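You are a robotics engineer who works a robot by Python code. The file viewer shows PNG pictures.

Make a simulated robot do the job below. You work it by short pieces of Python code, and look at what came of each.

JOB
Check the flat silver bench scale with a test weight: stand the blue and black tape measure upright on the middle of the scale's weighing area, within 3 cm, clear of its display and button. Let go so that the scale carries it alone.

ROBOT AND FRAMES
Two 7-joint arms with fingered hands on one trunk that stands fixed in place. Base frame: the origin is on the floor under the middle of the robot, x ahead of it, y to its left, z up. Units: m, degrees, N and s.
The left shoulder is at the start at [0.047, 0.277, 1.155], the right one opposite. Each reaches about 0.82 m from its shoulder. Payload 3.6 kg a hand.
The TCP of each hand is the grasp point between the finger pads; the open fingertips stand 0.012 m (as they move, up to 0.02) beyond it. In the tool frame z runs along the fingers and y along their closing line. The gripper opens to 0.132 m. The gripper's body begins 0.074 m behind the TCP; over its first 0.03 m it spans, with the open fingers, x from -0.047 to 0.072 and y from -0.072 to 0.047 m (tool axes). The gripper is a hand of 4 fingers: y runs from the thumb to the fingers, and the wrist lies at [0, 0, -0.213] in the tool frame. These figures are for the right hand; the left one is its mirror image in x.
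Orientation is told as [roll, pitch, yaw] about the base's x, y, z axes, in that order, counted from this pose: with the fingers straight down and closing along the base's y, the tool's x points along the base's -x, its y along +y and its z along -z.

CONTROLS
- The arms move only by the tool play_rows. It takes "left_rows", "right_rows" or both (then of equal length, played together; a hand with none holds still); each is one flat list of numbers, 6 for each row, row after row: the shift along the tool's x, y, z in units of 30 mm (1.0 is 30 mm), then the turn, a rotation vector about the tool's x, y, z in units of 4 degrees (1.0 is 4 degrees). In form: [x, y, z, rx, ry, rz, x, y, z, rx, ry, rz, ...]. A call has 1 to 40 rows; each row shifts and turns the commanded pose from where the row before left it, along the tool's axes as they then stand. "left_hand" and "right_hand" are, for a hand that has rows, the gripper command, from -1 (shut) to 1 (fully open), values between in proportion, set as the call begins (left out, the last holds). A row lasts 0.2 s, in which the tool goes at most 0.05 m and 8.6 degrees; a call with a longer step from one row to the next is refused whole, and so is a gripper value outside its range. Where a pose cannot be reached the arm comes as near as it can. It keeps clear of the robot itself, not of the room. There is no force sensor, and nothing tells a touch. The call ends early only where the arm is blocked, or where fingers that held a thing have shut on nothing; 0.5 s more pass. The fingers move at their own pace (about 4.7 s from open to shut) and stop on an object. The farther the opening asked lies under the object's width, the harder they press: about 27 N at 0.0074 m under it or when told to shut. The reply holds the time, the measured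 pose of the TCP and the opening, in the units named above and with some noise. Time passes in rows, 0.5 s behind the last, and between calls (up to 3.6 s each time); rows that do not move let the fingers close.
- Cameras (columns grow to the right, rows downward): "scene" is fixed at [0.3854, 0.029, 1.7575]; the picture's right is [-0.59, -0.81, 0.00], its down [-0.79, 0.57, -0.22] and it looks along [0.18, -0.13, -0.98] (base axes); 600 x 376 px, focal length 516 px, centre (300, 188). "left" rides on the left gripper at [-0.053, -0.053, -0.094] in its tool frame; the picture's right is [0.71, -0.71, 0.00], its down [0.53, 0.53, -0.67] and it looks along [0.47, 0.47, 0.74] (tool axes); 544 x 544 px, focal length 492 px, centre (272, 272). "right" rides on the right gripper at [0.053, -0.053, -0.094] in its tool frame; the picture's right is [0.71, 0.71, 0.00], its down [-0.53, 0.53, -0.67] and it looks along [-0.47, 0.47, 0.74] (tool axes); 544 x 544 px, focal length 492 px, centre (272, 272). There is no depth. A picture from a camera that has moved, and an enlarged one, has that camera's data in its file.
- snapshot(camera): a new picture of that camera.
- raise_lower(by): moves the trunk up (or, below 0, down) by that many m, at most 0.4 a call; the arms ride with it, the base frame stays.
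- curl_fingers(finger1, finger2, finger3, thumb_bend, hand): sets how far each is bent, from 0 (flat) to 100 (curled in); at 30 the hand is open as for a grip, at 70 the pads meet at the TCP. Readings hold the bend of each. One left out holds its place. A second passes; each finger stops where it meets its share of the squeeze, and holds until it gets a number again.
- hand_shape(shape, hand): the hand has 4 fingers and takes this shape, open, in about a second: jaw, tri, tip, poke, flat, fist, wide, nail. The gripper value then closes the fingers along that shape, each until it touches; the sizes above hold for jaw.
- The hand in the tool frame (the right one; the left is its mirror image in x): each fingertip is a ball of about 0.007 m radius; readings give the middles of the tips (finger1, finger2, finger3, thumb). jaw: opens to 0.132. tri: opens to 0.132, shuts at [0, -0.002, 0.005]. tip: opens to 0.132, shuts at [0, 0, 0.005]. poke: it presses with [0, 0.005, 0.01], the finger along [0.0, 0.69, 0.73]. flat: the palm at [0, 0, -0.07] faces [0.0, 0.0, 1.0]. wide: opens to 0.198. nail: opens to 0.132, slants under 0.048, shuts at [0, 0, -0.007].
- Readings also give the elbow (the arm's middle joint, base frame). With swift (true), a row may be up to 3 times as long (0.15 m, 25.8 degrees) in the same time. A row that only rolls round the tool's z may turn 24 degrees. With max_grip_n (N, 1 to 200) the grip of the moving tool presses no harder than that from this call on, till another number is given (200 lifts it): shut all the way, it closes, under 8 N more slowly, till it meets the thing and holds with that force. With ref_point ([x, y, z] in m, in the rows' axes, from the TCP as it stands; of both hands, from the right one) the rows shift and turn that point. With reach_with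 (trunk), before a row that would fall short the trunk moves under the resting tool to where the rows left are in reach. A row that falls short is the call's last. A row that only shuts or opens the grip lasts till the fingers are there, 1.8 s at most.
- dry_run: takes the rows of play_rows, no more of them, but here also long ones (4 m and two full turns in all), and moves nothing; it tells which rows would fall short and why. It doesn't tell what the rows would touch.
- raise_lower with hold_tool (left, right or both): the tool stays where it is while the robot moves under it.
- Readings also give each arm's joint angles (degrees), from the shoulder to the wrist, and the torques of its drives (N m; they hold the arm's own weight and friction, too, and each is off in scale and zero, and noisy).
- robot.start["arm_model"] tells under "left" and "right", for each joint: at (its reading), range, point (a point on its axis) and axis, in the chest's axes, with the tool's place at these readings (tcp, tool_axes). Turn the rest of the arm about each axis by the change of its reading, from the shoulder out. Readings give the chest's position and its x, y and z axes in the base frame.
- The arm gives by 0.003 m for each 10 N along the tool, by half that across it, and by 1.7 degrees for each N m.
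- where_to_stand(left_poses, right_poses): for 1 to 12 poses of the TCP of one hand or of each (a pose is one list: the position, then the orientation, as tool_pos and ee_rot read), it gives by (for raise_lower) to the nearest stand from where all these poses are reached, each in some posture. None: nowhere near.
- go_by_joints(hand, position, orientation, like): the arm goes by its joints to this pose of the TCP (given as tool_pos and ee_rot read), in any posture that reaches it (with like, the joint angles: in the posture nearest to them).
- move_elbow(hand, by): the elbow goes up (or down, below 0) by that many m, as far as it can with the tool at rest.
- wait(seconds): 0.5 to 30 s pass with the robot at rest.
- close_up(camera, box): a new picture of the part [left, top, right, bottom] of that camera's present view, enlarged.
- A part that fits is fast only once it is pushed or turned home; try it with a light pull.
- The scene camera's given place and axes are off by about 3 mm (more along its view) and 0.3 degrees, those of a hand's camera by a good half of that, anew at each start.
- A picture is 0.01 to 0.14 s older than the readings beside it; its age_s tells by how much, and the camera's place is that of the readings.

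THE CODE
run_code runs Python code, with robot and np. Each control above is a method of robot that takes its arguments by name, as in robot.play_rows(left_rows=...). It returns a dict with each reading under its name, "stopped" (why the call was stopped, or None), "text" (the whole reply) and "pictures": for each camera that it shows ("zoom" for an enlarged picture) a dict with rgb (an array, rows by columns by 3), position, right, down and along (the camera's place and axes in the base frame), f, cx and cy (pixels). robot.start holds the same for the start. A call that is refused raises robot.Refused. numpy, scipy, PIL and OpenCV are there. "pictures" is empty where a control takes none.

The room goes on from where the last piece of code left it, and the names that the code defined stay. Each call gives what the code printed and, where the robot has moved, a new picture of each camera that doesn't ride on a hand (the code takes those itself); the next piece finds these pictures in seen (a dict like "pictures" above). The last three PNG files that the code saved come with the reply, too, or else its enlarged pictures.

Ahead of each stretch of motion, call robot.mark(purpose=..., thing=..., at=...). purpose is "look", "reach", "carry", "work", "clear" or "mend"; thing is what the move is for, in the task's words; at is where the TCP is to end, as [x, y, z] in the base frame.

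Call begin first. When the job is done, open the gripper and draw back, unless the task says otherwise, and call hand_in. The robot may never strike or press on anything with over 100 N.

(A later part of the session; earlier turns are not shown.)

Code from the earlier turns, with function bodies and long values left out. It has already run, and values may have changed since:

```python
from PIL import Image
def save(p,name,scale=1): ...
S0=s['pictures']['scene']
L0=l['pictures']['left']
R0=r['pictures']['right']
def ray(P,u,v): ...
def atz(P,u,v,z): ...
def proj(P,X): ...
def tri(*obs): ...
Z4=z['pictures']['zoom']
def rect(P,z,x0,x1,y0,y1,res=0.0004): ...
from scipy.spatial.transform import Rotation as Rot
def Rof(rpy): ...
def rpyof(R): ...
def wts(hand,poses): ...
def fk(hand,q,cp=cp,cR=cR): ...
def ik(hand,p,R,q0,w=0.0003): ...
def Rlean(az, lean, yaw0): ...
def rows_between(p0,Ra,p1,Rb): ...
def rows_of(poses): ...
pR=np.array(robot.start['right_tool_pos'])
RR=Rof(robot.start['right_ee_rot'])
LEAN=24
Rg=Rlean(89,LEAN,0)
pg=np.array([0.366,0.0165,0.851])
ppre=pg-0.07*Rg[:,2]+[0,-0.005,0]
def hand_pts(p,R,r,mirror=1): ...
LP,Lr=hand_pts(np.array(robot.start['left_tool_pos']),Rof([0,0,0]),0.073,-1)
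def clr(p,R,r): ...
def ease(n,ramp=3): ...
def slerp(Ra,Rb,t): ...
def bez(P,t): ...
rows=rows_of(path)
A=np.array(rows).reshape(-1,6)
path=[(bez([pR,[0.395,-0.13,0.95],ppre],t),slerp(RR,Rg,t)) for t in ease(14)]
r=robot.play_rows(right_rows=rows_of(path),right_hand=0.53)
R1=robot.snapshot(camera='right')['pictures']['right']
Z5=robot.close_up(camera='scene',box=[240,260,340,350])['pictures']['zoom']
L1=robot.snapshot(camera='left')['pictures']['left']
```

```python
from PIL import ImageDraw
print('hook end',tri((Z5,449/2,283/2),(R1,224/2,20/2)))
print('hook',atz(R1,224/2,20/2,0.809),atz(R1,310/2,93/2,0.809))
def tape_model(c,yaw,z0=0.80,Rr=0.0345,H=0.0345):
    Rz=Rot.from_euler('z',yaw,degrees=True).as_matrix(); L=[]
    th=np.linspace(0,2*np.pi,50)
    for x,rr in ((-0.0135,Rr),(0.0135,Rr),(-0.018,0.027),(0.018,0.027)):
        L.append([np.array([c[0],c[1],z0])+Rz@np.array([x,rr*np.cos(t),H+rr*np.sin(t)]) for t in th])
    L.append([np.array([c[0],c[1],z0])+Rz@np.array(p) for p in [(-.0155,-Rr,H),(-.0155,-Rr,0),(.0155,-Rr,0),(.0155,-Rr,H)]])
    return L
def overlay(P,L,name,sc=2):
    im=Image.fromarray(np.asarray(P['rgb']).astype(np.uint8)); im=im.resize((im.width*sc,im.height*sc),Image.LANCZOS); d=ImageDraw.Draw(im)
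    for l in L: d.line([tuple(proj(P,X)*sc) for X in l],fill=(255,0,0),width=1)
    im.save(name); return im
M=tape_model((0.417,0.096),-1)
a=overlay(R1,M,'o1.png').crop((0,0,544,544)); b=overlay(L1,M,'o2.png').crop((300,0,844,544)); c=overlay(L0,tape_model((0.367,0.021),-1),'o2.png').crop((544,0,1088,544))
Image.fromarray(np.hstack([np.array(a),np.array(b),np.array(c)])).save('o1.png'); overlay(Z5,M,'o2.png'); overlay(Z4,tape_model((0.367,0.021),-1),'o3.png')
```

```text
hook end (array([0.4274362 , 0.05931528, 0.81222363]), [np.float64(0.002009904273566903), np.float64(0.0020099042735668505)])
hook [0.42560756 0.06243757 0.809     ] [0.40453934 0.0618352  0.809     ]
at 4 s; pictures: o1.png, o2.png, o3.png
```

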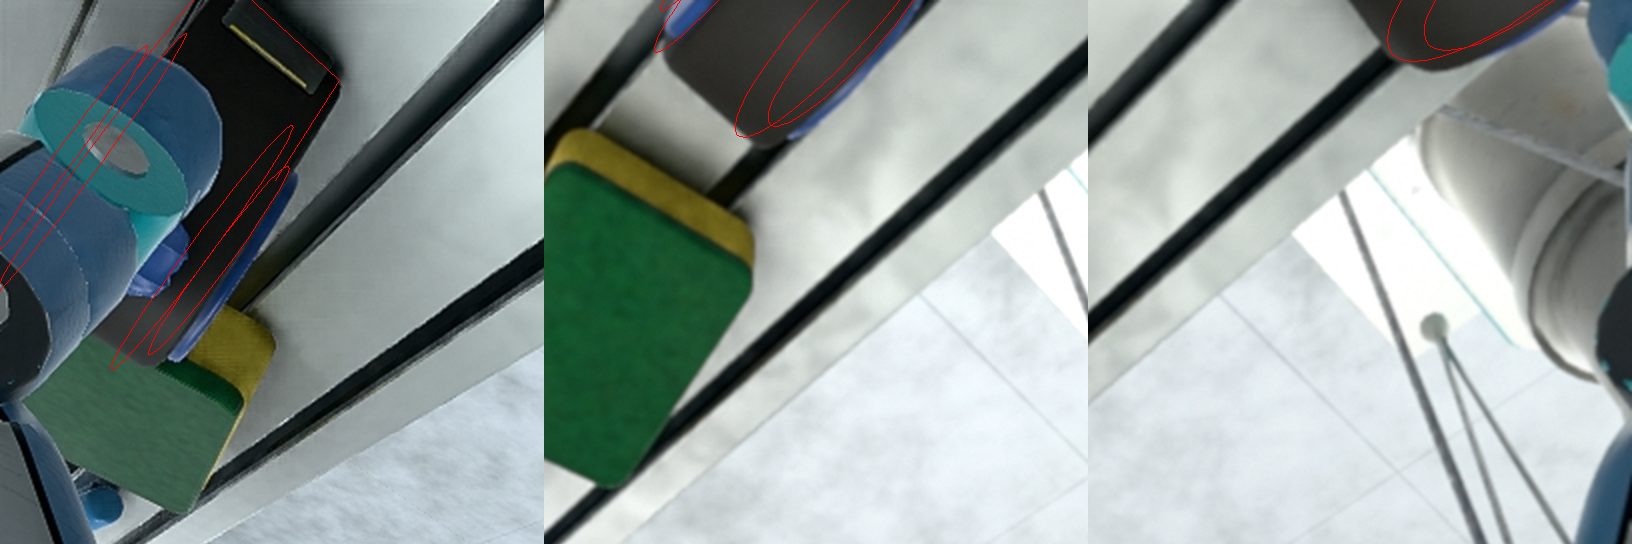

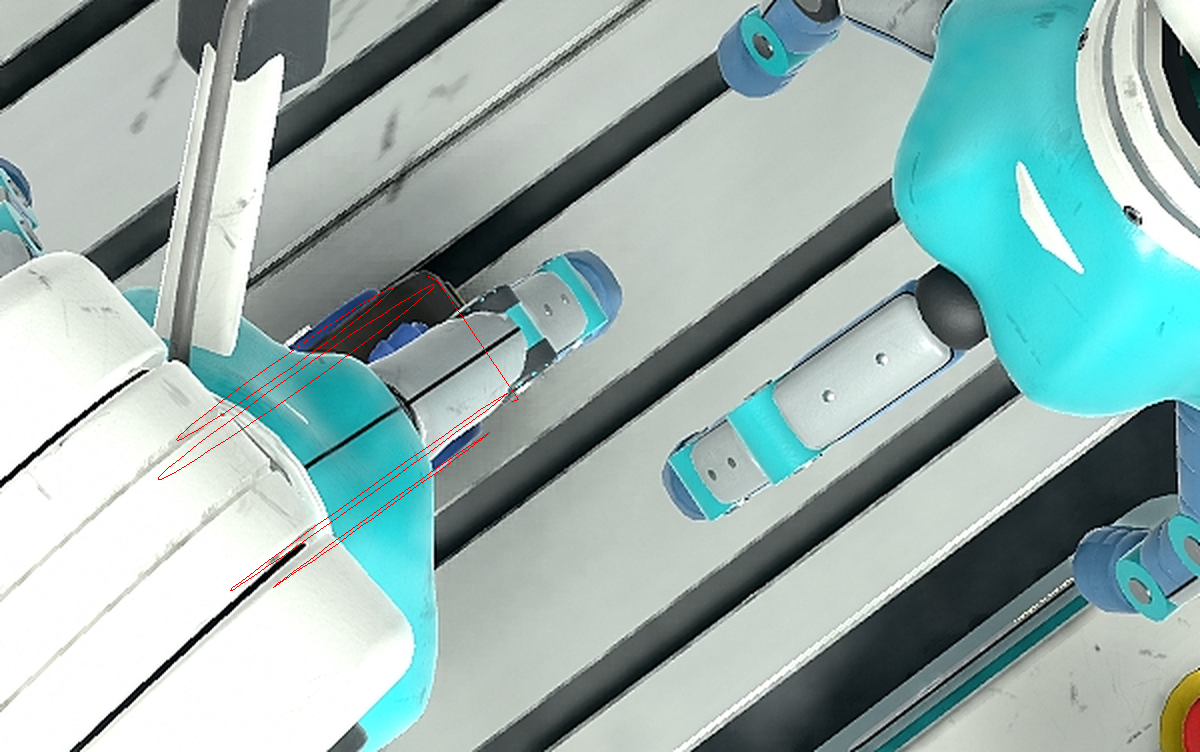

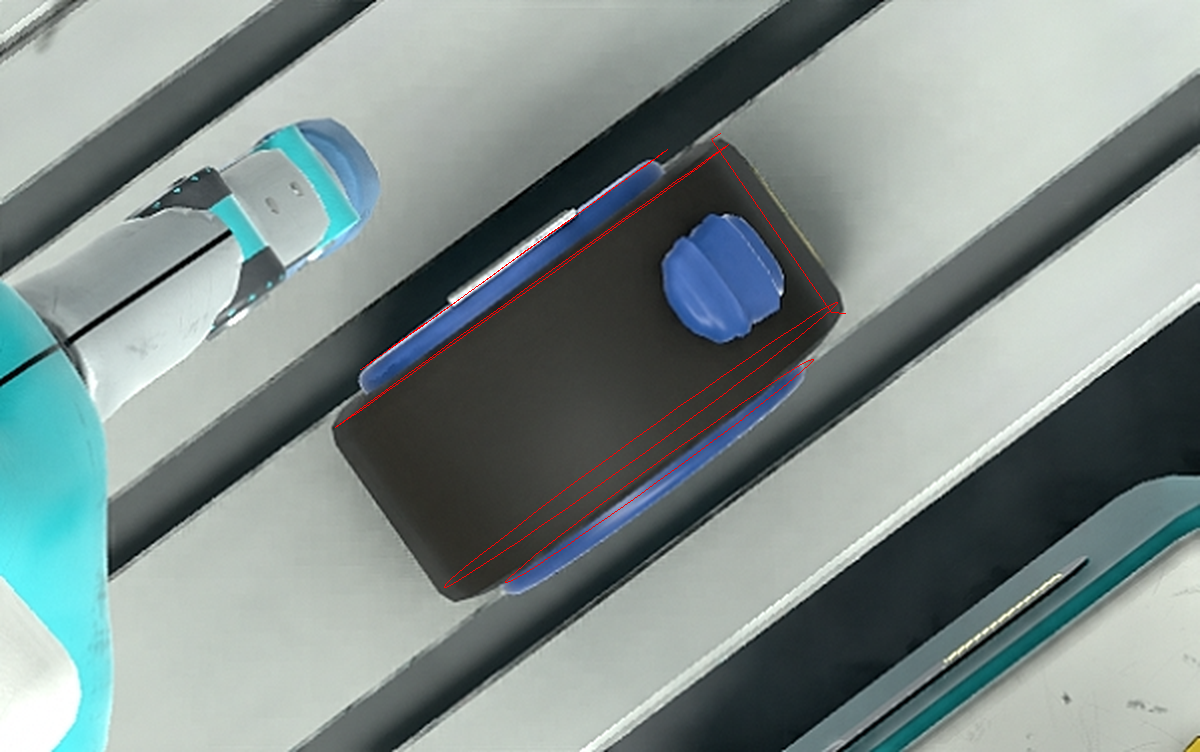

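```python
print('sponge',[np.round(atz(L1,u/2,v/2,z),3) for u,v,z in [(330,130,.8),(510,235,.8),(320,168,.83),(508,275,.83),(198,405,.83),(370,490,.83)]])
pL=np.array(r['left_tool_pos']); RL=Rof([0,0,0])
pg2=np.array([0.416,0.0915,0.845]); ppre2=pg2-0.065*Rg[:,2]+[0,-0.003,0]
for dy in (0.06,0.08,0.10,0.12):
    LP,Lr=hand_pts(pL+[0,dy,0],RL,0.073,-1)
    print(dy,round(clr(ppre2,Rg,0.058),3),round(clr(pg2,Rg,0.058),3),round(clr(pg2+[0,0,0.05],Rg,0.04),3))
n=9
tl=np.r_[ease(6,2),1,1,1]; tr=np.r_[0,ease(8,3)]
pL2=pL+[0,0.11,0]
lp=[(pL+(pL2-pL)*t,RL) for t in tl]; rp=[(ppre+(ppre2-ppre)*t,Rg) for t in tr]
cl=[]
for (a,Ra),(b,Rb) in zip(lp,rp):
    LP,Lr=hand_pts(a,Ra,0.073,-1); cl.append(round(float(clr(b,Rb,0.058)),3))
print(cl,ppre2)
print([np.round(ppre2+Rg@np.array(t),3) for t in r['right_fingertips']])
print([np.round(pg2+Rg@np.array(t),3) for t in r['right_fingertips']])
print(robot.dry_run(left_rows=rows_of(lp),right_rows=rows_of(rp))['text'])
```

```text
sponge [array([0.43 , 0.175, 0.8  ]), array([0.37 , 0.161, 0.8  ]), array([0.428, 0.173, 0.83 ]), array([0.371, 0.16 , 0.83 ]), array([0.41 , 0.263, 0.83 ]), array([0.349, 0.251, 0.83 ])]
0.06 0.008 0.011 -0.007
0.08 0.02 0.028 0.012
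0.1 0.032 0.047 0.025
0.12 0.048 0.065 0.038
[0.029, 0.034, 0.042, 0.049, 0.054, 0.061, 0.058, 0.048, 0.042, 0.04] [0.4155386  0.06206614 0.90438045]
[array([0.415, 0.011, 0.877]), array([0.359, 0.064, 0.9  ]), array([0.416, 0.116, 0.923]), array([0.474, 0.063, 0.9  ])]
[array([0.415, 0.041, 0.817]), array([0.36 , 0.094, 0.84 ]), array([0.417, 0.146, 0.864]), array([0.474, 0.093, 0.84 ])]
every row is in reach
left fingertips at the last pose, as now bent (base frame): [[0.476, 0.221, 0.996], [0.403, 0.294, 0.996], [0.33, 0.221, 0.996], [0.403, 0.148, 0.996]]
right fingertips at the last pose, as now bent (base frame): [[0.413, 0.01, 0.877], [0.357, 0.064, 0.9], [0.415, 0.115, 0.923], [0.472, 0.062, 0.9]]
at 4 s; pictures: scene
```

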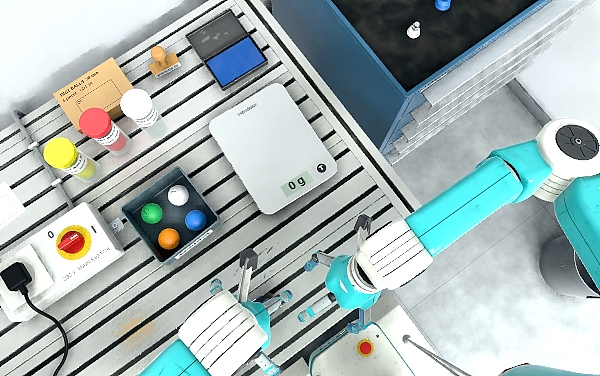

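```python
robot.mark(purpose='reach',thing='blue and black tape measure',at=[float(x) for x in pg2])
r=robot.play_rows(left_rows=rows_of(lp),right_rows=rows_of(rp)); print(r['text'])
R2=robot.snapshot(camera='right')['pictures']['right']
M=tape_model((0.416,0.096),-1); overlay(R2,M,'r2.png')
Z6=robot.close_up(camera='scene',box=[220,260,320,350])['pictures']['zoom']; overlay(Z6,M,'z6.png')
```

```text
clock: 7.0
left_tool_pos: [0.404, 0.2205, 1.0006]
left_ee_rot: [-0.1, 0.0, 0.1]
left_gripper_width: 0.1318
left_shape: jaw
left_bend: [30.0, 30.0, 30.0, 30.0]
left_fingertips: [[-0.073, -0.0002, 0.0052], [-0.0001, 0.0734, 0.0051], [0.0725, 0.0005, 0.0051], [0.0002, -0.0726, 0.0049]]
left_joint angles: [77.1, 61.5, -56.3, 116.5, -83.3, 99.2, -18.4]
left_joint torques: [12.25, 2.53, 4.29, -1.08, 0.07, -0.06, 0.15]
left_elbow: [0.287, 0.48, 1.1646]
right_tool_pos: [0.4132, 0.061, 0.9043]
right_ee_rot: [0.4, -23.7, 88.9]
right_gripper_width: 0.0997
right_shape: jaw
right_bend: [39.0, 39.0, 39.0, 40.0]
right_fingertips: [[0.0578, -0.0003, 0.0045], [0.0006, 0.0565, 0.0047], [-0.0571, 0.0002, 0.005], [-0.0001, -0.0583, 0.005]]
right_joint angles: [72.2, 22.1, -61.7, 95.4, 76.3, -76.2, -96.7]
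right_joint torques: [15.94, 1.78, 6.27, 0.81, -0.38, 0.22, 0.3]
right_elbow: [0.3449, -0.3021, 1.0605]
left joints allow a turn about the tool's z of: [150.0, -190.0]
right joints allow a turn about the tool's z of: [290.0, -70.0]
trunk travel left (down, up): [-0.415, 0.261]
chest position: [0.0087, -0.0002, 1.1364]
chest axes: [[0.9994, -0.0001, -0.0337], [0.0001, 1.0, -0.0001], [0.0337, 0.0001, 0.9994]]
at 7 s; pictures: scene, r2.png, z6.png
```

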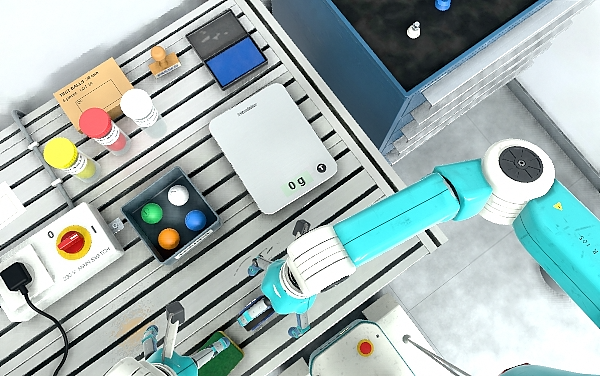

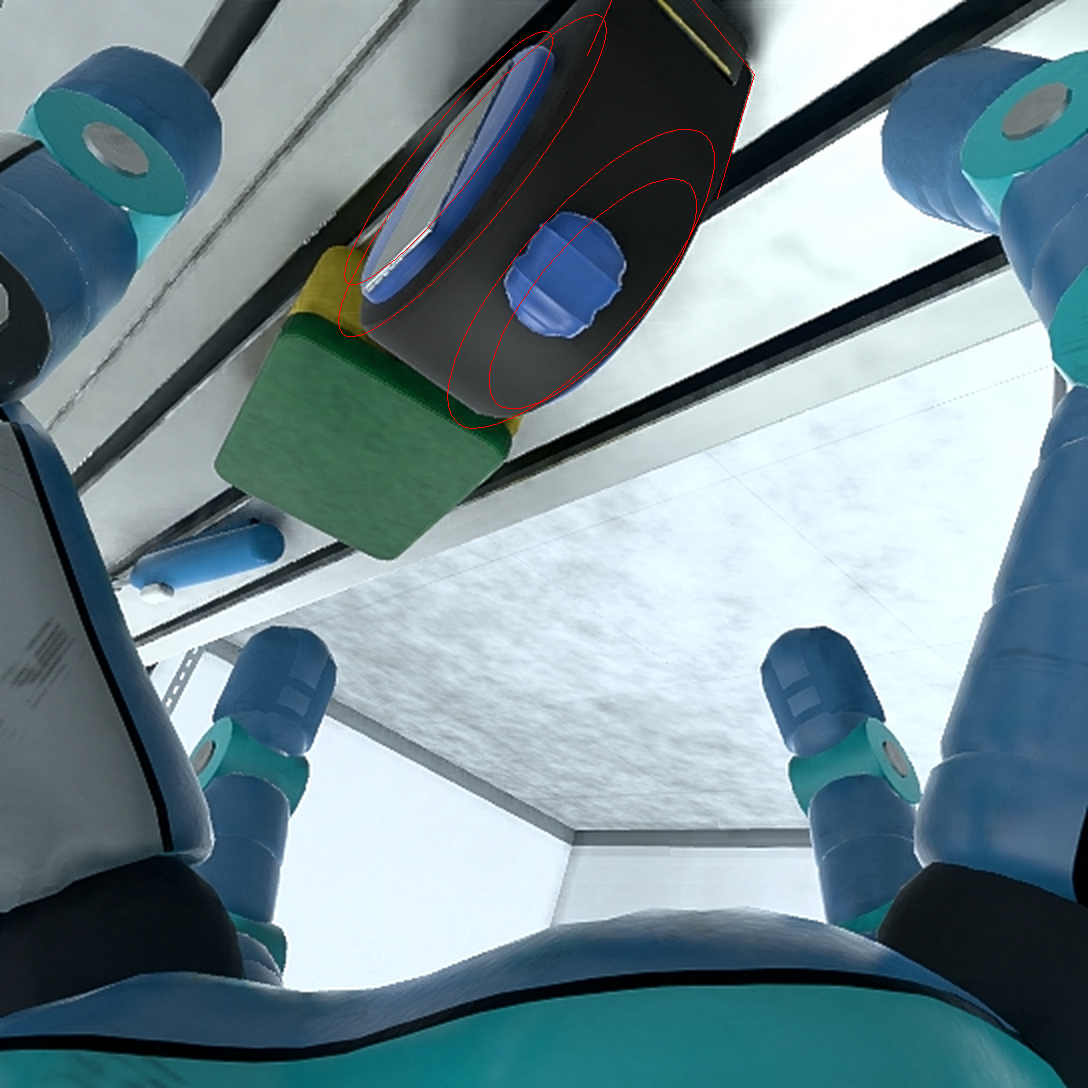

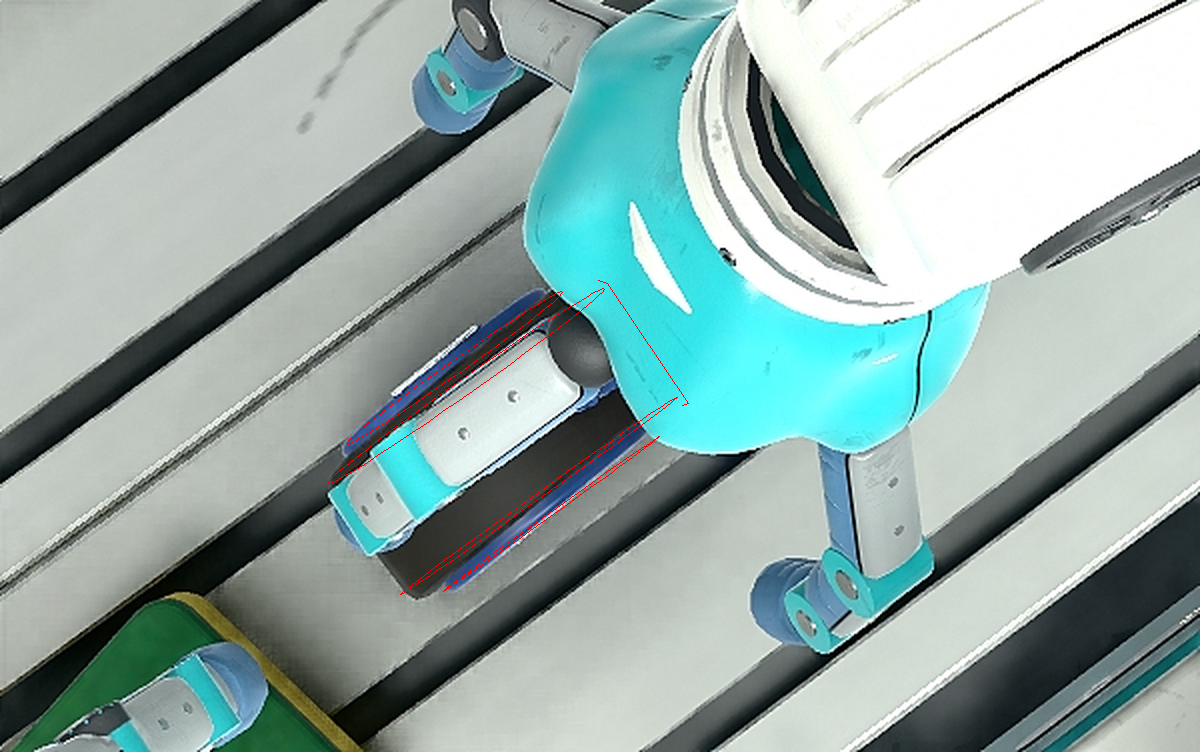

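```python
def cur(r): return np.array(r['right_tool_pos']),Rof(r['right_ee_rot'])
p0,Rc=cur(r)
pg3=np.array([0.415,0.0925,0.843])
robot.mark(purpose='reach',thing='blue and black tape measure',at=[float(x) for x in pg3])
r=robot.play_rows(right_rows=rows_of([(p0+(pg3-p0)*t,Rc) for t in ease(5,2)])); print(r['stopped'],r['right_tool_pos'])
if r['stopped'] is None:
    r=robot.play_rows(right_rows=[0.]*12,right_hand=-1,max_grip_n=20); print(r['text'])
R3=robot.snapshot(camera='right')['pictures']['right']; overlay(R3,tape_model((0.415,0.096),-1,H=0.033,Rr=0.034),'r3.png')
```

```text
None [0.4153, 0.0918, 0.8433]
clock: 11.9
left_tool_pos: [0.4041, 0.2204, 1.0005]
left_ee_rot: [-0.1, 0.0, 0.1]
left_gripper_width: 0.1318
left_shape: jaw
left_bend: [30.0, 30.0, 30.0, 30.0]
left_fingertips: [[-0.073, -0.0002, 0.0052], [-0.0001, 0.0734, 0.0051], [0.0725, 0.0005, 0.0051], [0.0002, -0.0726, 0.0049]]
left_joint angles: [77.1, 61.4, -56.3, 116.5, -83.3, 99.2, -18.4]
left_joint torques: [11.87, 2.82, 4.4, -0.76, 0.05, -0.16, 0.13]
left_elbow: [0.2853, 0.4789, 1.165]
right_tool_pos: [0.4156, 0.0917, 0.8433]
right_ee_rot: [0.4, -23.6, 88.9]
right_gripper_width: 0.0403
right_shape: jaw
right_bend: [49.0, 62.0, 52.0, 62.0]
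right_fingertips: [[0.0412, 0.0001, 0.0053], [-0.0008, 0.0209, 0.0056], [-0.0373, 0.0, 0.0056], [0.0002, -0.0181, 0.0055]]
right_joint angles: [69.1, 15.0, -66.4, 86.0, 71.3, -70.6, -99.7]
right_joint torques: [16.46, 0.48, 5.51, 1.25, -0.25, 0.12, 0.22]
right_elbow: [0.337, -0.272, 1.0315]
right joints allow a turn about the tool's z of: [250.0, -70.0]
trunk travel left (down, up): [-0.415, 0.261]
chest position: [0.0088, -0.0002, 1.1364]
chest axes: [[0.9994, 0.0, -0.0338], [0.0, 1.0, -0.0001], [0.0338, 0.0001, 0.9994]]
at 12 s; pictures: scene, r3.png
```

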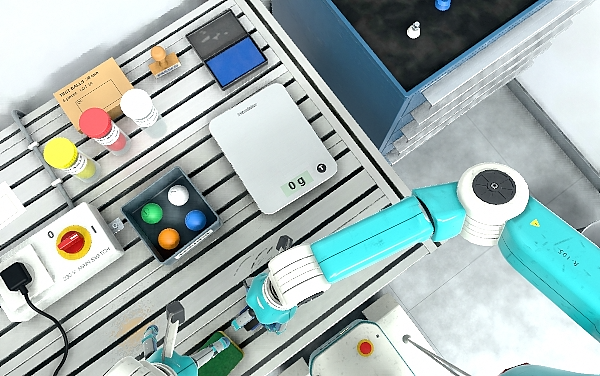

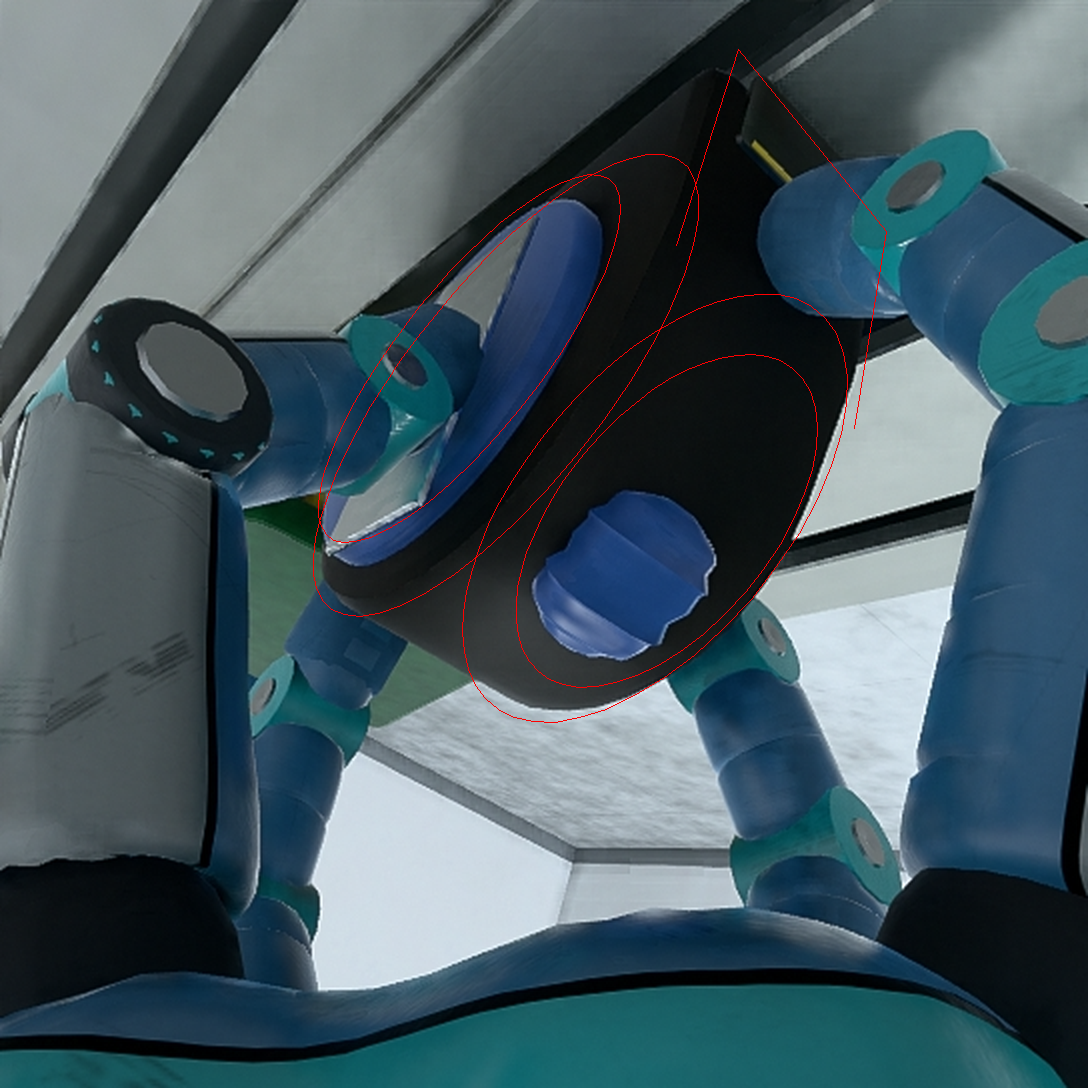

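```python
for a,b in [((432,228),(423,502)),((508,65),(537,218)),((543,226),(590,510)),((622,280),(708,594))]:
    X,e=tri((R2,a[0]/2,a[1]/2),(R3,b[0]/2,b[1]/2)); print(np.round(X,4),round(e[0],4))
print('before',tri((R2,622/2,280/2),(R1,187/2,255/2)),tri((R2,432/2,228/2),(Z6,468/2,328/2)))
print('tray corner',atz(S0,555/2.5,552/2.5,0.85),atz(S0,443/2.5,415/2.5,0.85),atz(R0,383,450,0.80))
p0,Rc=cur(r); pgrasp=p0.copy(); Rgrasp=Rc.copy()
off=Rc.T@(np.array([0.415,0.096,0.80])-p0)   # foot centre in tool frame
Rp=Rot.from_euler('z',-69,degrees=True).as_matrix()@Rc
pplace=np.array([0.668,-0.101,0.817])-Rp@off
pover=pplace+[0,0,0.022]
ts=ease(16,4)
path=[(bez([p0,p0+[0,-0.012,0.10],[0.50,-0.08,0.94],pover+[-0.03,0,0.05],pover],t),slerp(Rc,Rp,np.clip((t-0.06)/0.88,0,1))) for t in ts]
LP,Lr=hand_pts(np.array(r['left_tool_pos']),RL,0.073,-1)
for p,R in path: print(np.round(p+R@off,3),round(clr(p,R,0.045),3))
rows=rows_of(path); A=np.array(rows).reshape(-1,6); print(np.linalg.norm(A[:,:3],axis=1).max()*.03,np.linalg.norm(A[:,3:],axis=1).max()*4)
print(pplace,robot.dry_run(right_rows=rows_of(path+[(pplace,Rp)]))['text'])
```

```text
[0.4336 0.0849 0.8593] 0.0004
[0.4337 0.087  0.815 ] 0.0001
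[0.4225 0.0722 0.8567] 0.0006
[0.4096 0.0669 0.8599] 0.0008
before (array([0.40676165, 0.07011202, 0.85599044]), [np.float64(0.0006927893257865247), np.float64(0.0006927893257864448)]) (array([0.43537108, 0.0865206 , 0.85844684]), [np.float64(0.002478236688296504), np.float64(0.00247823668829644)])
tray corner [0.58351089 0.05621574 0.85      ] [0.71481107 0.06555172 0.85      ] [0.77686178 0.16523339 0.8       ]
[0.415 0.096 0.8  ] 0.055
[0.415 0.095 0.807] 0.053
[0.417 0.09  0.821] 0.052
[0.422 0.08  0.838] 0.051
[0.433 0.062 0.857] 0.06
[0.45  0.039 0.87 ] 0.083
[0.47  0.015 0.879] 0.114
[ 0.493 -0.01   0.884] 0.136
[ 0.519 -0.033  0.886] 0.16
[ 0.547 -0.053  0.885] 0.186
[ 0.574 -0.07   0.882] 0.212
[ 0.601 -0.083  0.877] 0.237
[ 0.626 -0.093  0.869] 0.251
[ 0.647 -0.098  0.859] 0.256
[ 0.659 -0.1    0.85 ] 0.256
[ 0.665 -0.101  0.843] 0.26
[ 0.668 -0.101  0.839] 0.261
0.03420679577156554 6.031468531468541
[ 0.66420062 -0.10310113  0.8603    ] every row is in reach
right fingertips at the last pose, as now bent (base frame): [[0.631, -0.115, 0.84], [0.659, -0.082, 0.857], [0.698, -0.091, 0.872], [0.672, -0.119, 0.857]]
at 12 s; pictures: scene
```

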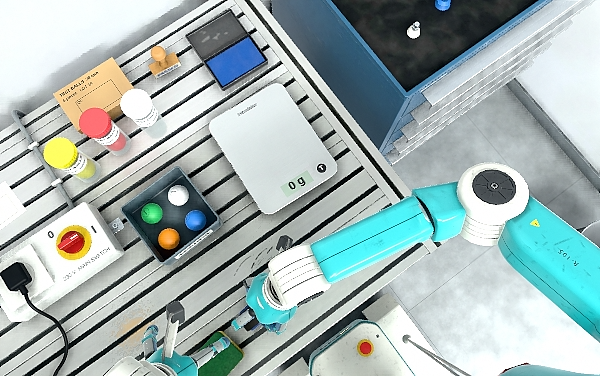

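```python
robot.mark(purpose='carry',thing='blue and black tape measure',at=[float(x) for x in pplace])
r=robot.play_rows(right_rows=rows); print(r['text'])
R4=robot.snapshot(camera='right')['pictures']['right']; save(R4,'r4.png',2)
Z7=robot.close_up(camera='scene',box=[195,70,355,230])['pictures']['zoom']; save(Z7,'z7.png',2)
```

```text
clock: 15.6
left_tool_pos: [0.4043, 0.2203, 1.0005]
left_ee_rot: [-0.1, 0.0, 0.1]
left_gripper_width: 0.1318
left_shape: jaw
left_bend: [30.0, 30.0, 30.0, 30.0]
left_fingertips: [[-0.073, -0.0002, 0.0052], [-0.0001, 0.0734, 0.0051], [0.0725, 0.0005, 0.0051], [0.0002, -0.0726, 0.0049]]
left_joint angles: [77.1, 61.5, -56.3, 116.5, -83.3, 99.2, -18.4]
left_joint torques: [11.77, 2.86, 4.36, -0.88, 0.05, -0.15, 0.13]
left_elbow: [0.2853, 0.4789, 1.165]
right_tool_pos: [0.6652, -0.1026, 0.8831]
right_ee_rot: [0.5, -24.2, 19.6]
right_gripper_width: 0.0402
right_shape: jaw
right_bend: [49.0, 62.0, 52.0, 62.0]
right_fingertips: [[0.0412, 0.0001, 0.0053], [-0.0008, 0.0209, 0.0056], [-0.0373, 0.0, 0.0056], [0.0002, -0.0181, 0.0055]]
right_joint angles: [74.4, 23.2, -56.5, 54.9, 60.9, -70.0, -66.3]
right_joint torques: [20.21, 3.65, 6.1, 1.86, -0.61, 0.39, 0.28]
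right_elbow: [0.3514, -0.308, 1.077]
right joints allow a turn about the tool's z of: [270.0, -110.0]
trunk travel left (down, up): [-0.415, 0.261]
chest position: [0.0092, -0.0003, 1.1364]
chest axes: [[0.9994, 0.0, -0.0341], [0.0, 1.0, 0.0], [0.0341, 0.0, 0.9994]]
at 16 s; pictures: scene, r4.png, z7.png
```

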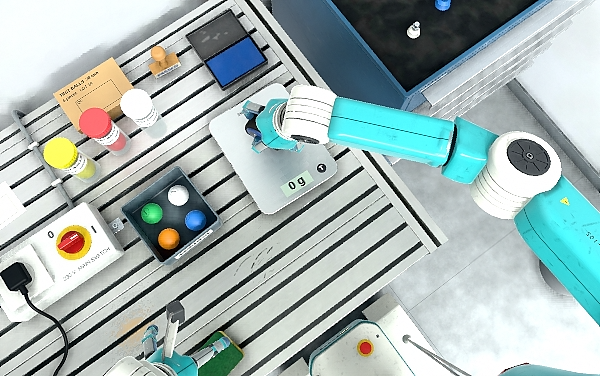

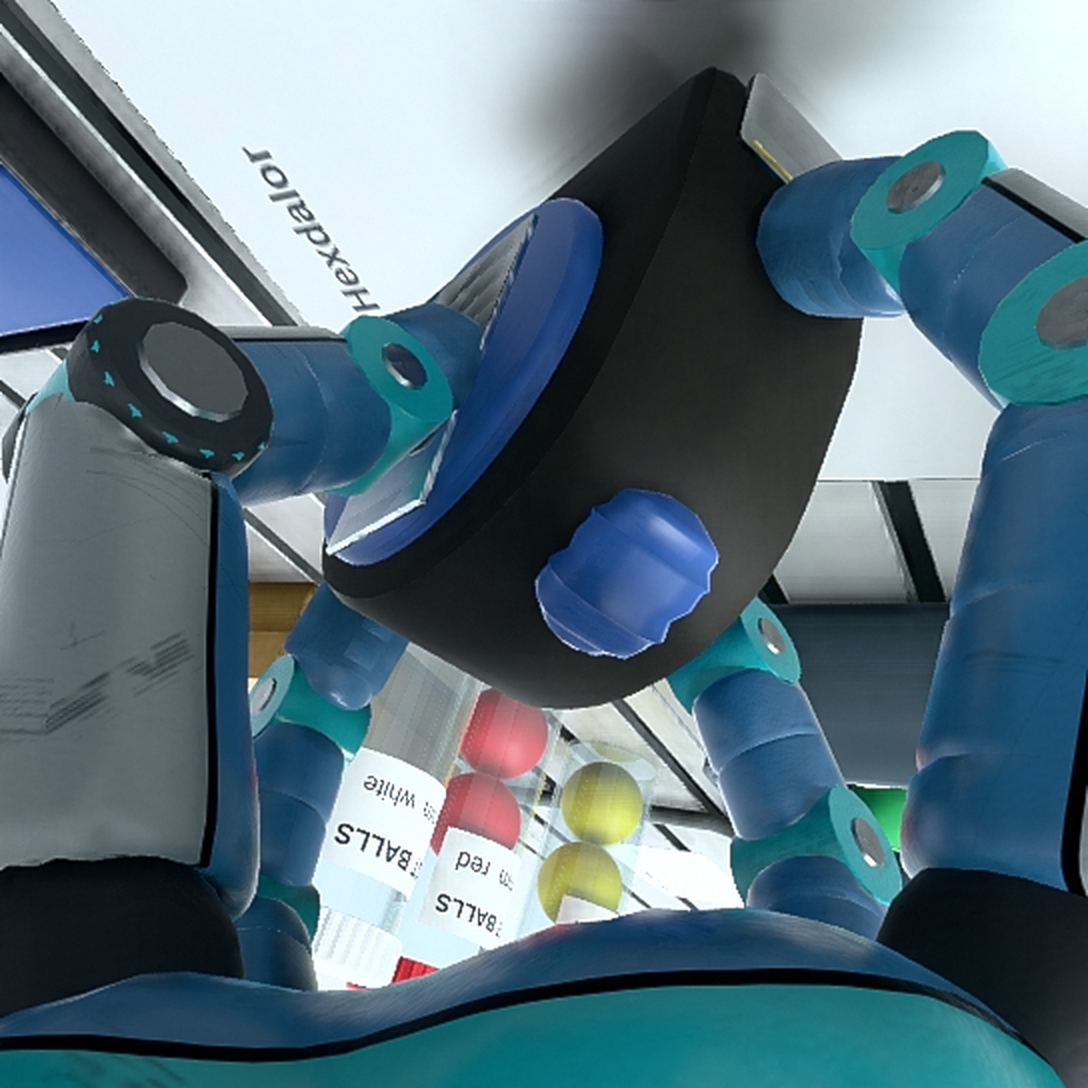

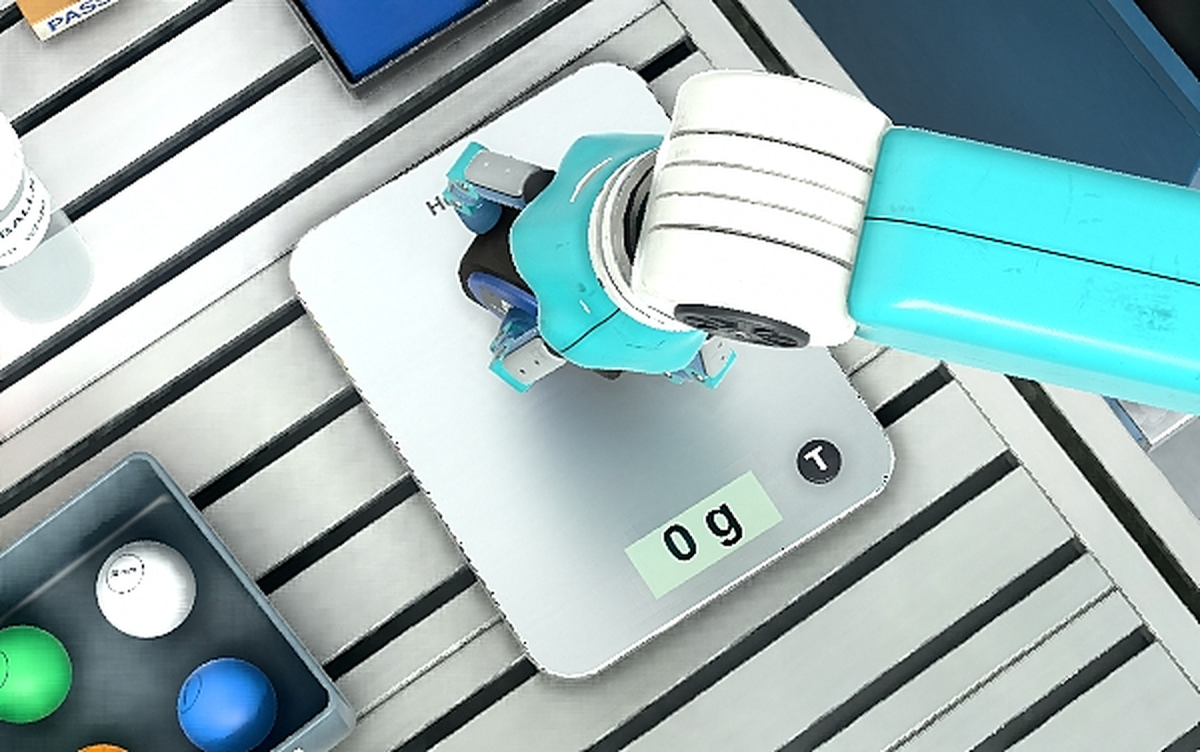

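```python
p0,Rc=cur(r)
tgt=np.array([pplace[0],pplace[1],0.860])
robot.mark(purpose='carry',thing='blue and black tape measure',at=[float(x) for x in tgt])
r=robot.play_rows(right_rows=rows_of([(p0+(tgt-p0)*t,slerp(Rc,Rp,t)) for t in (0,0.3,0.62,0.83,0.94,1.0)])); print(r['stopped'],r['right_tool_pos'],r['right_ee_rot'],r['right_joint torques'])
R5=robot.snapshot(camera='right')['pictures']['right']; save(R5,'r5.png',2)
Z8=robot.close_up(camera='scene',box=[195,70,355,230])['pictures']['zoom']; save(Z8,'z8.png',2)
```

```text
None [0.6634, -0.1026, 0.8614] [0.2, -23.7, 20.4] [18.74, 2.63, 4.71, 0.68, -0.38, 0.02, 0.29]
at 17 s; pictures: scene, r5.png, z8.png
```

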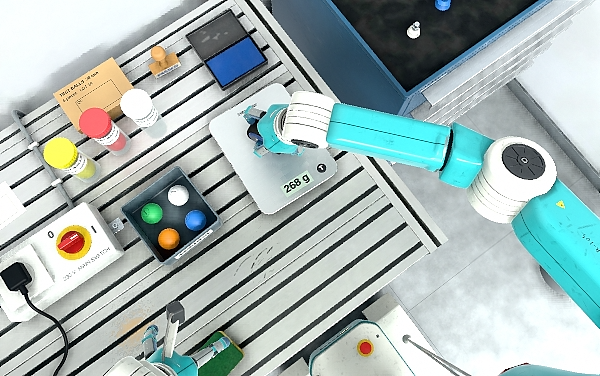

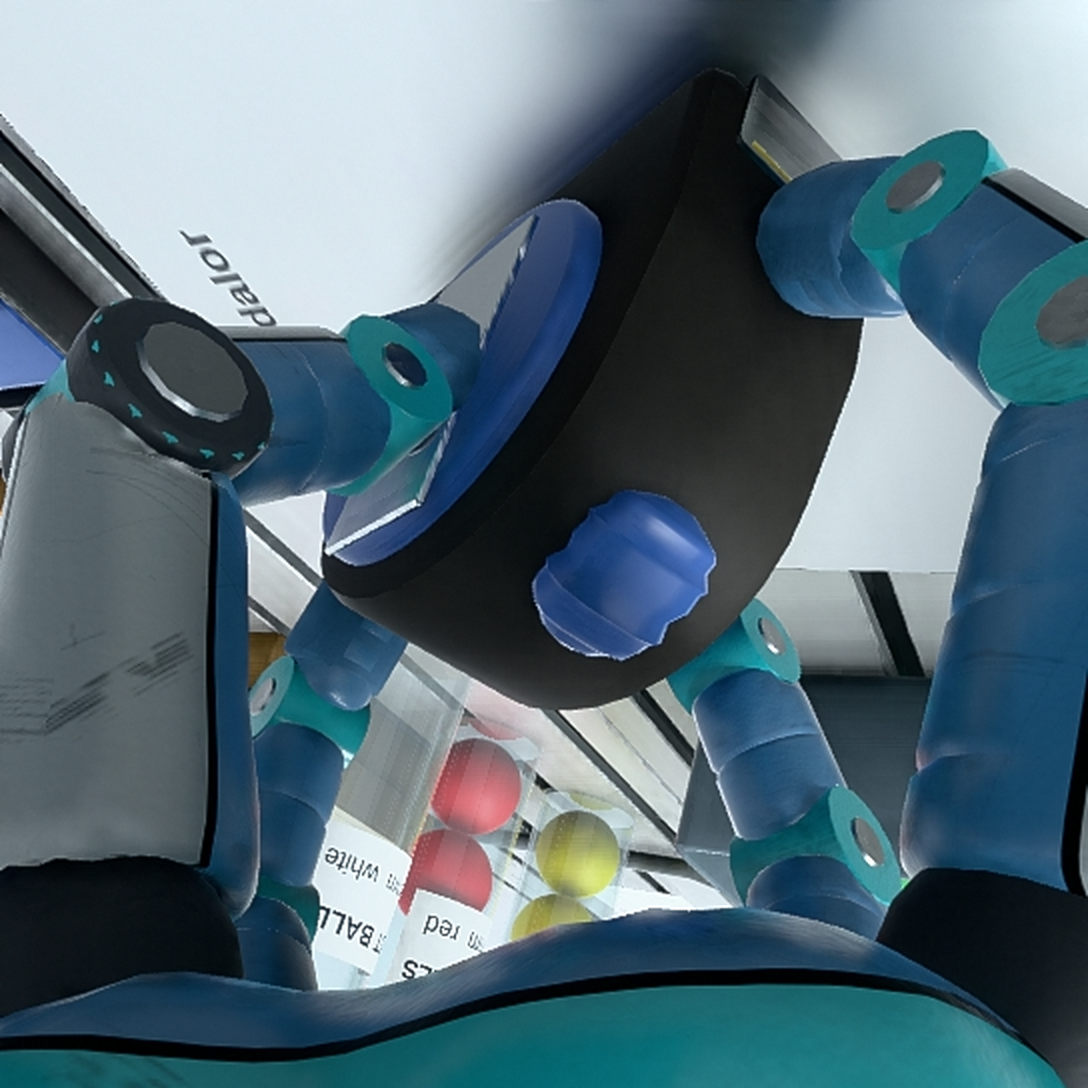

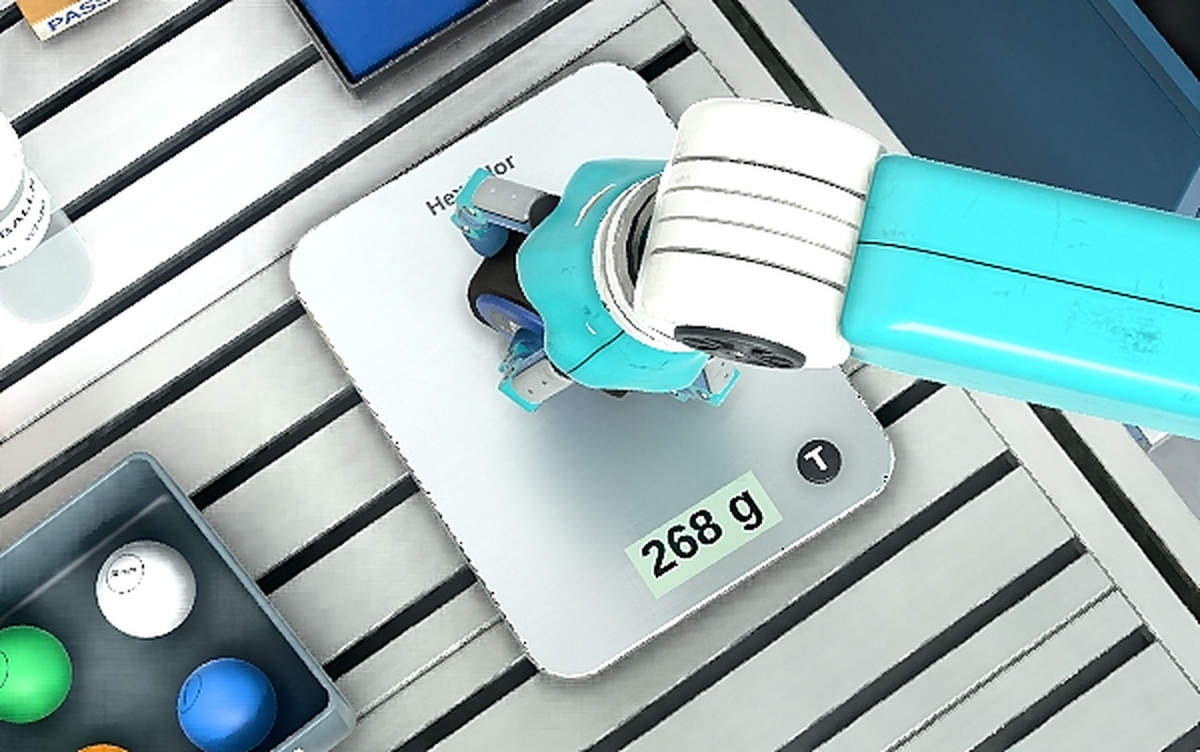

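```python
p0,Rc=cur(r)
pend=np.array([0.56,-0.20,1.0])
robot.mark(purpose='clear',thing='blue and black tape measure',at=[float(x) for x in pend])
r=robot.play_rows(right_rows=[0.]*6,right_hand=0.56); print(r['stopped'],r['right_gripper_width'],r['right_fingertips'])
ft=np.array(r['right_fingertips'])
if np.linalg.norm(ft[:,:2],axis=1).min()>0.052:
    path=[(bez([p0,p0-0.09*Rc[:,2],p0-0.14*Rc[:,2],pend],t),Rc) for t in ease(10,3)]
    r=robot.play_rows(right_rows=rows_of(path)); print(r['stopped'],r['right_tool_pos'],r['right_gripper_width'])
R6=robot.snapshot(camera='right')['pictures']['right']; save(R6,'r6.png',2)
Z9=robot.close_up(camera='scene',box=[195,70,355,230])['pictures']['zoom']; save(Z9,'z9.png',2)
```

```text
None 0.1069 [[0.061, 0.0003, 0.0053], [0.0005, 0.0581, 0.0055], [-0.0589, -0.0004, 0.0054], [0.0001, -0.059, 0.0066]]
None [0.5598, -0.2003, 0.999] 0.1052
at 21 s; pictures: scene, r6.png, z9.png
```

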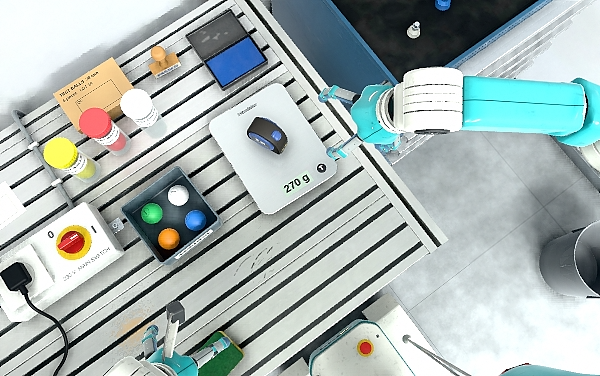

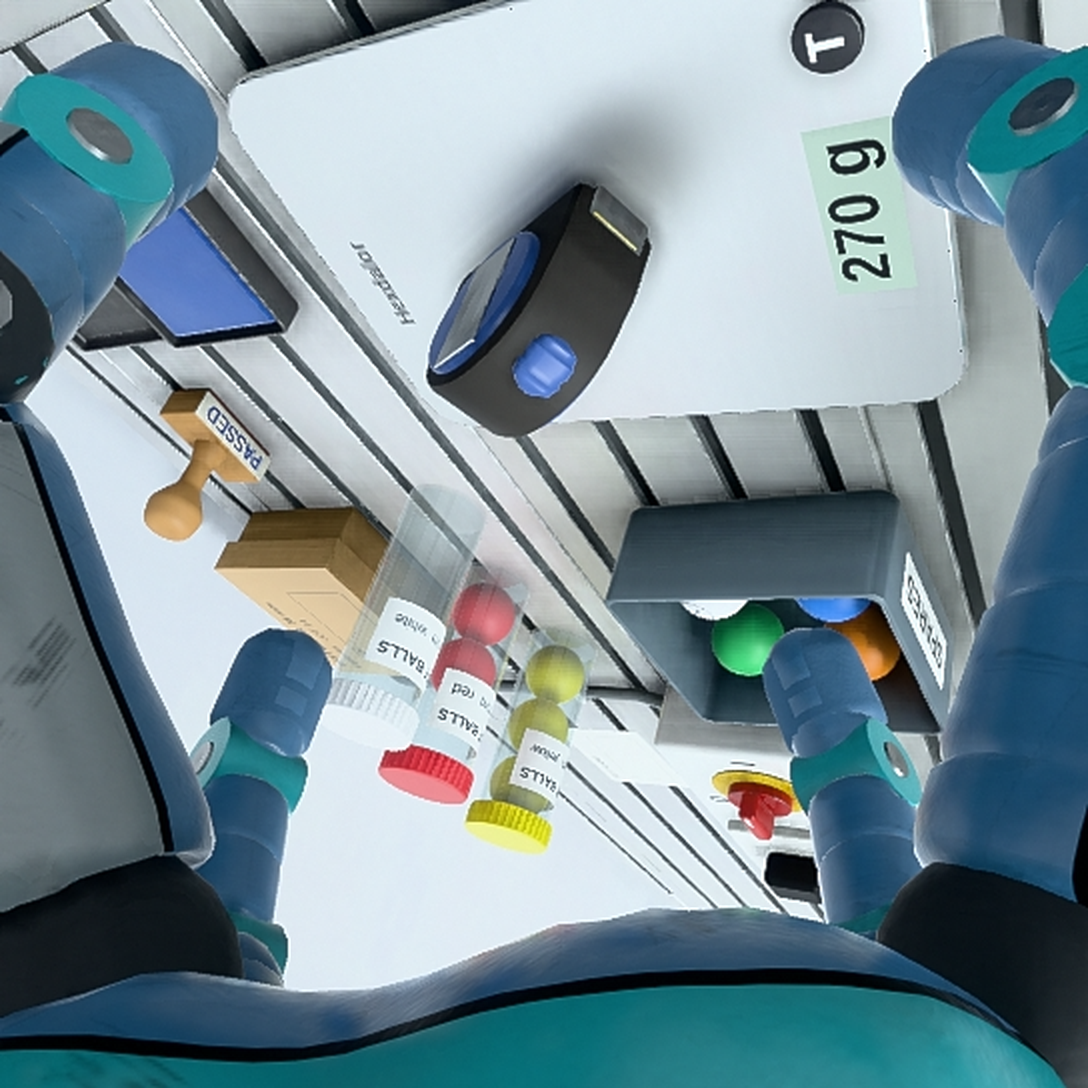

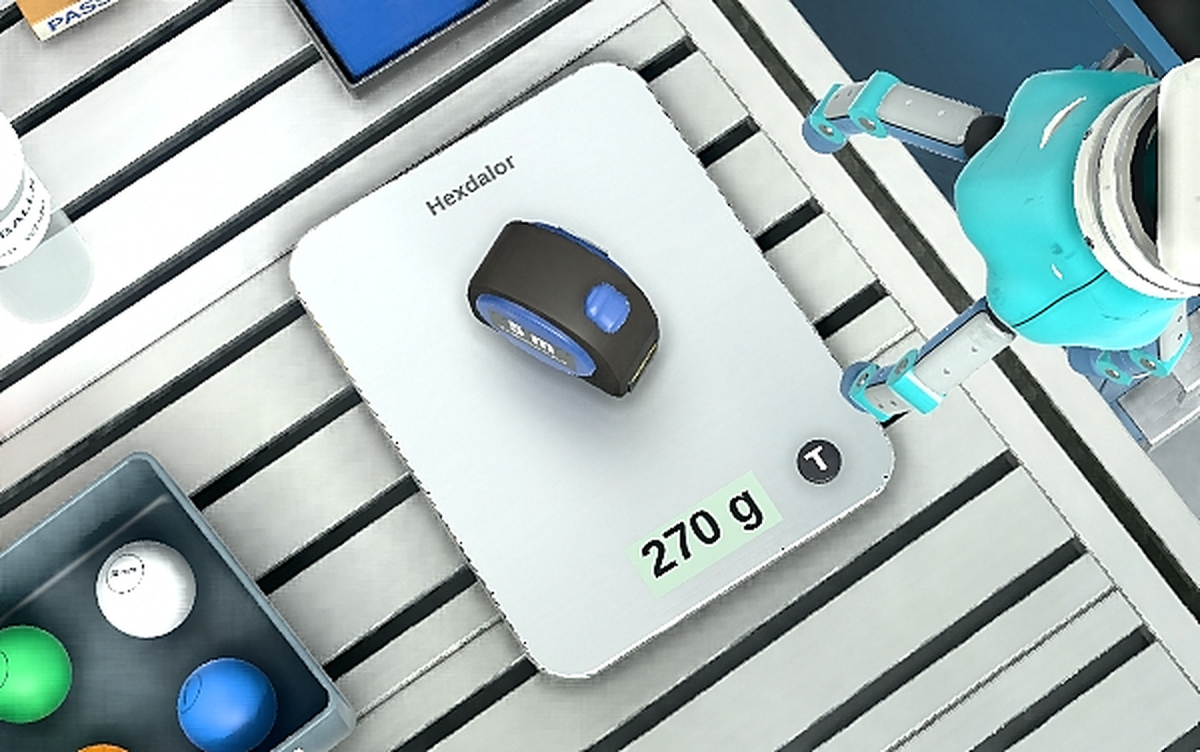

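```python
c=atz(Z9,562/2,305/2,0.85); print('scene centre',c,np.linalg.norm(c[:2]-[0.669,-0.101]))
a=atz(R6,584/2,184/2,0.817);b=atz(R6,651/2,238/2,0.817); m=(a+b)/2+0.034*np.array([np.cos(np.radians(20)),np.sin(np.radians(20)),0]); print('hand cam centre',m,np.linalg.norm(m[:2]-[0.669,-0.101]))
```

```text
scene centre [ 0.66734439 -0.10056348  0.85      ] 0.0017121897076288672
hand cam centre [ 0.66820608 -0.10077525  0.817     ] 0.0008251189466073868
at 21 s; pictures: none, as the robot has not moved
```

Request:
hand_in()

```text
Handed in.
```

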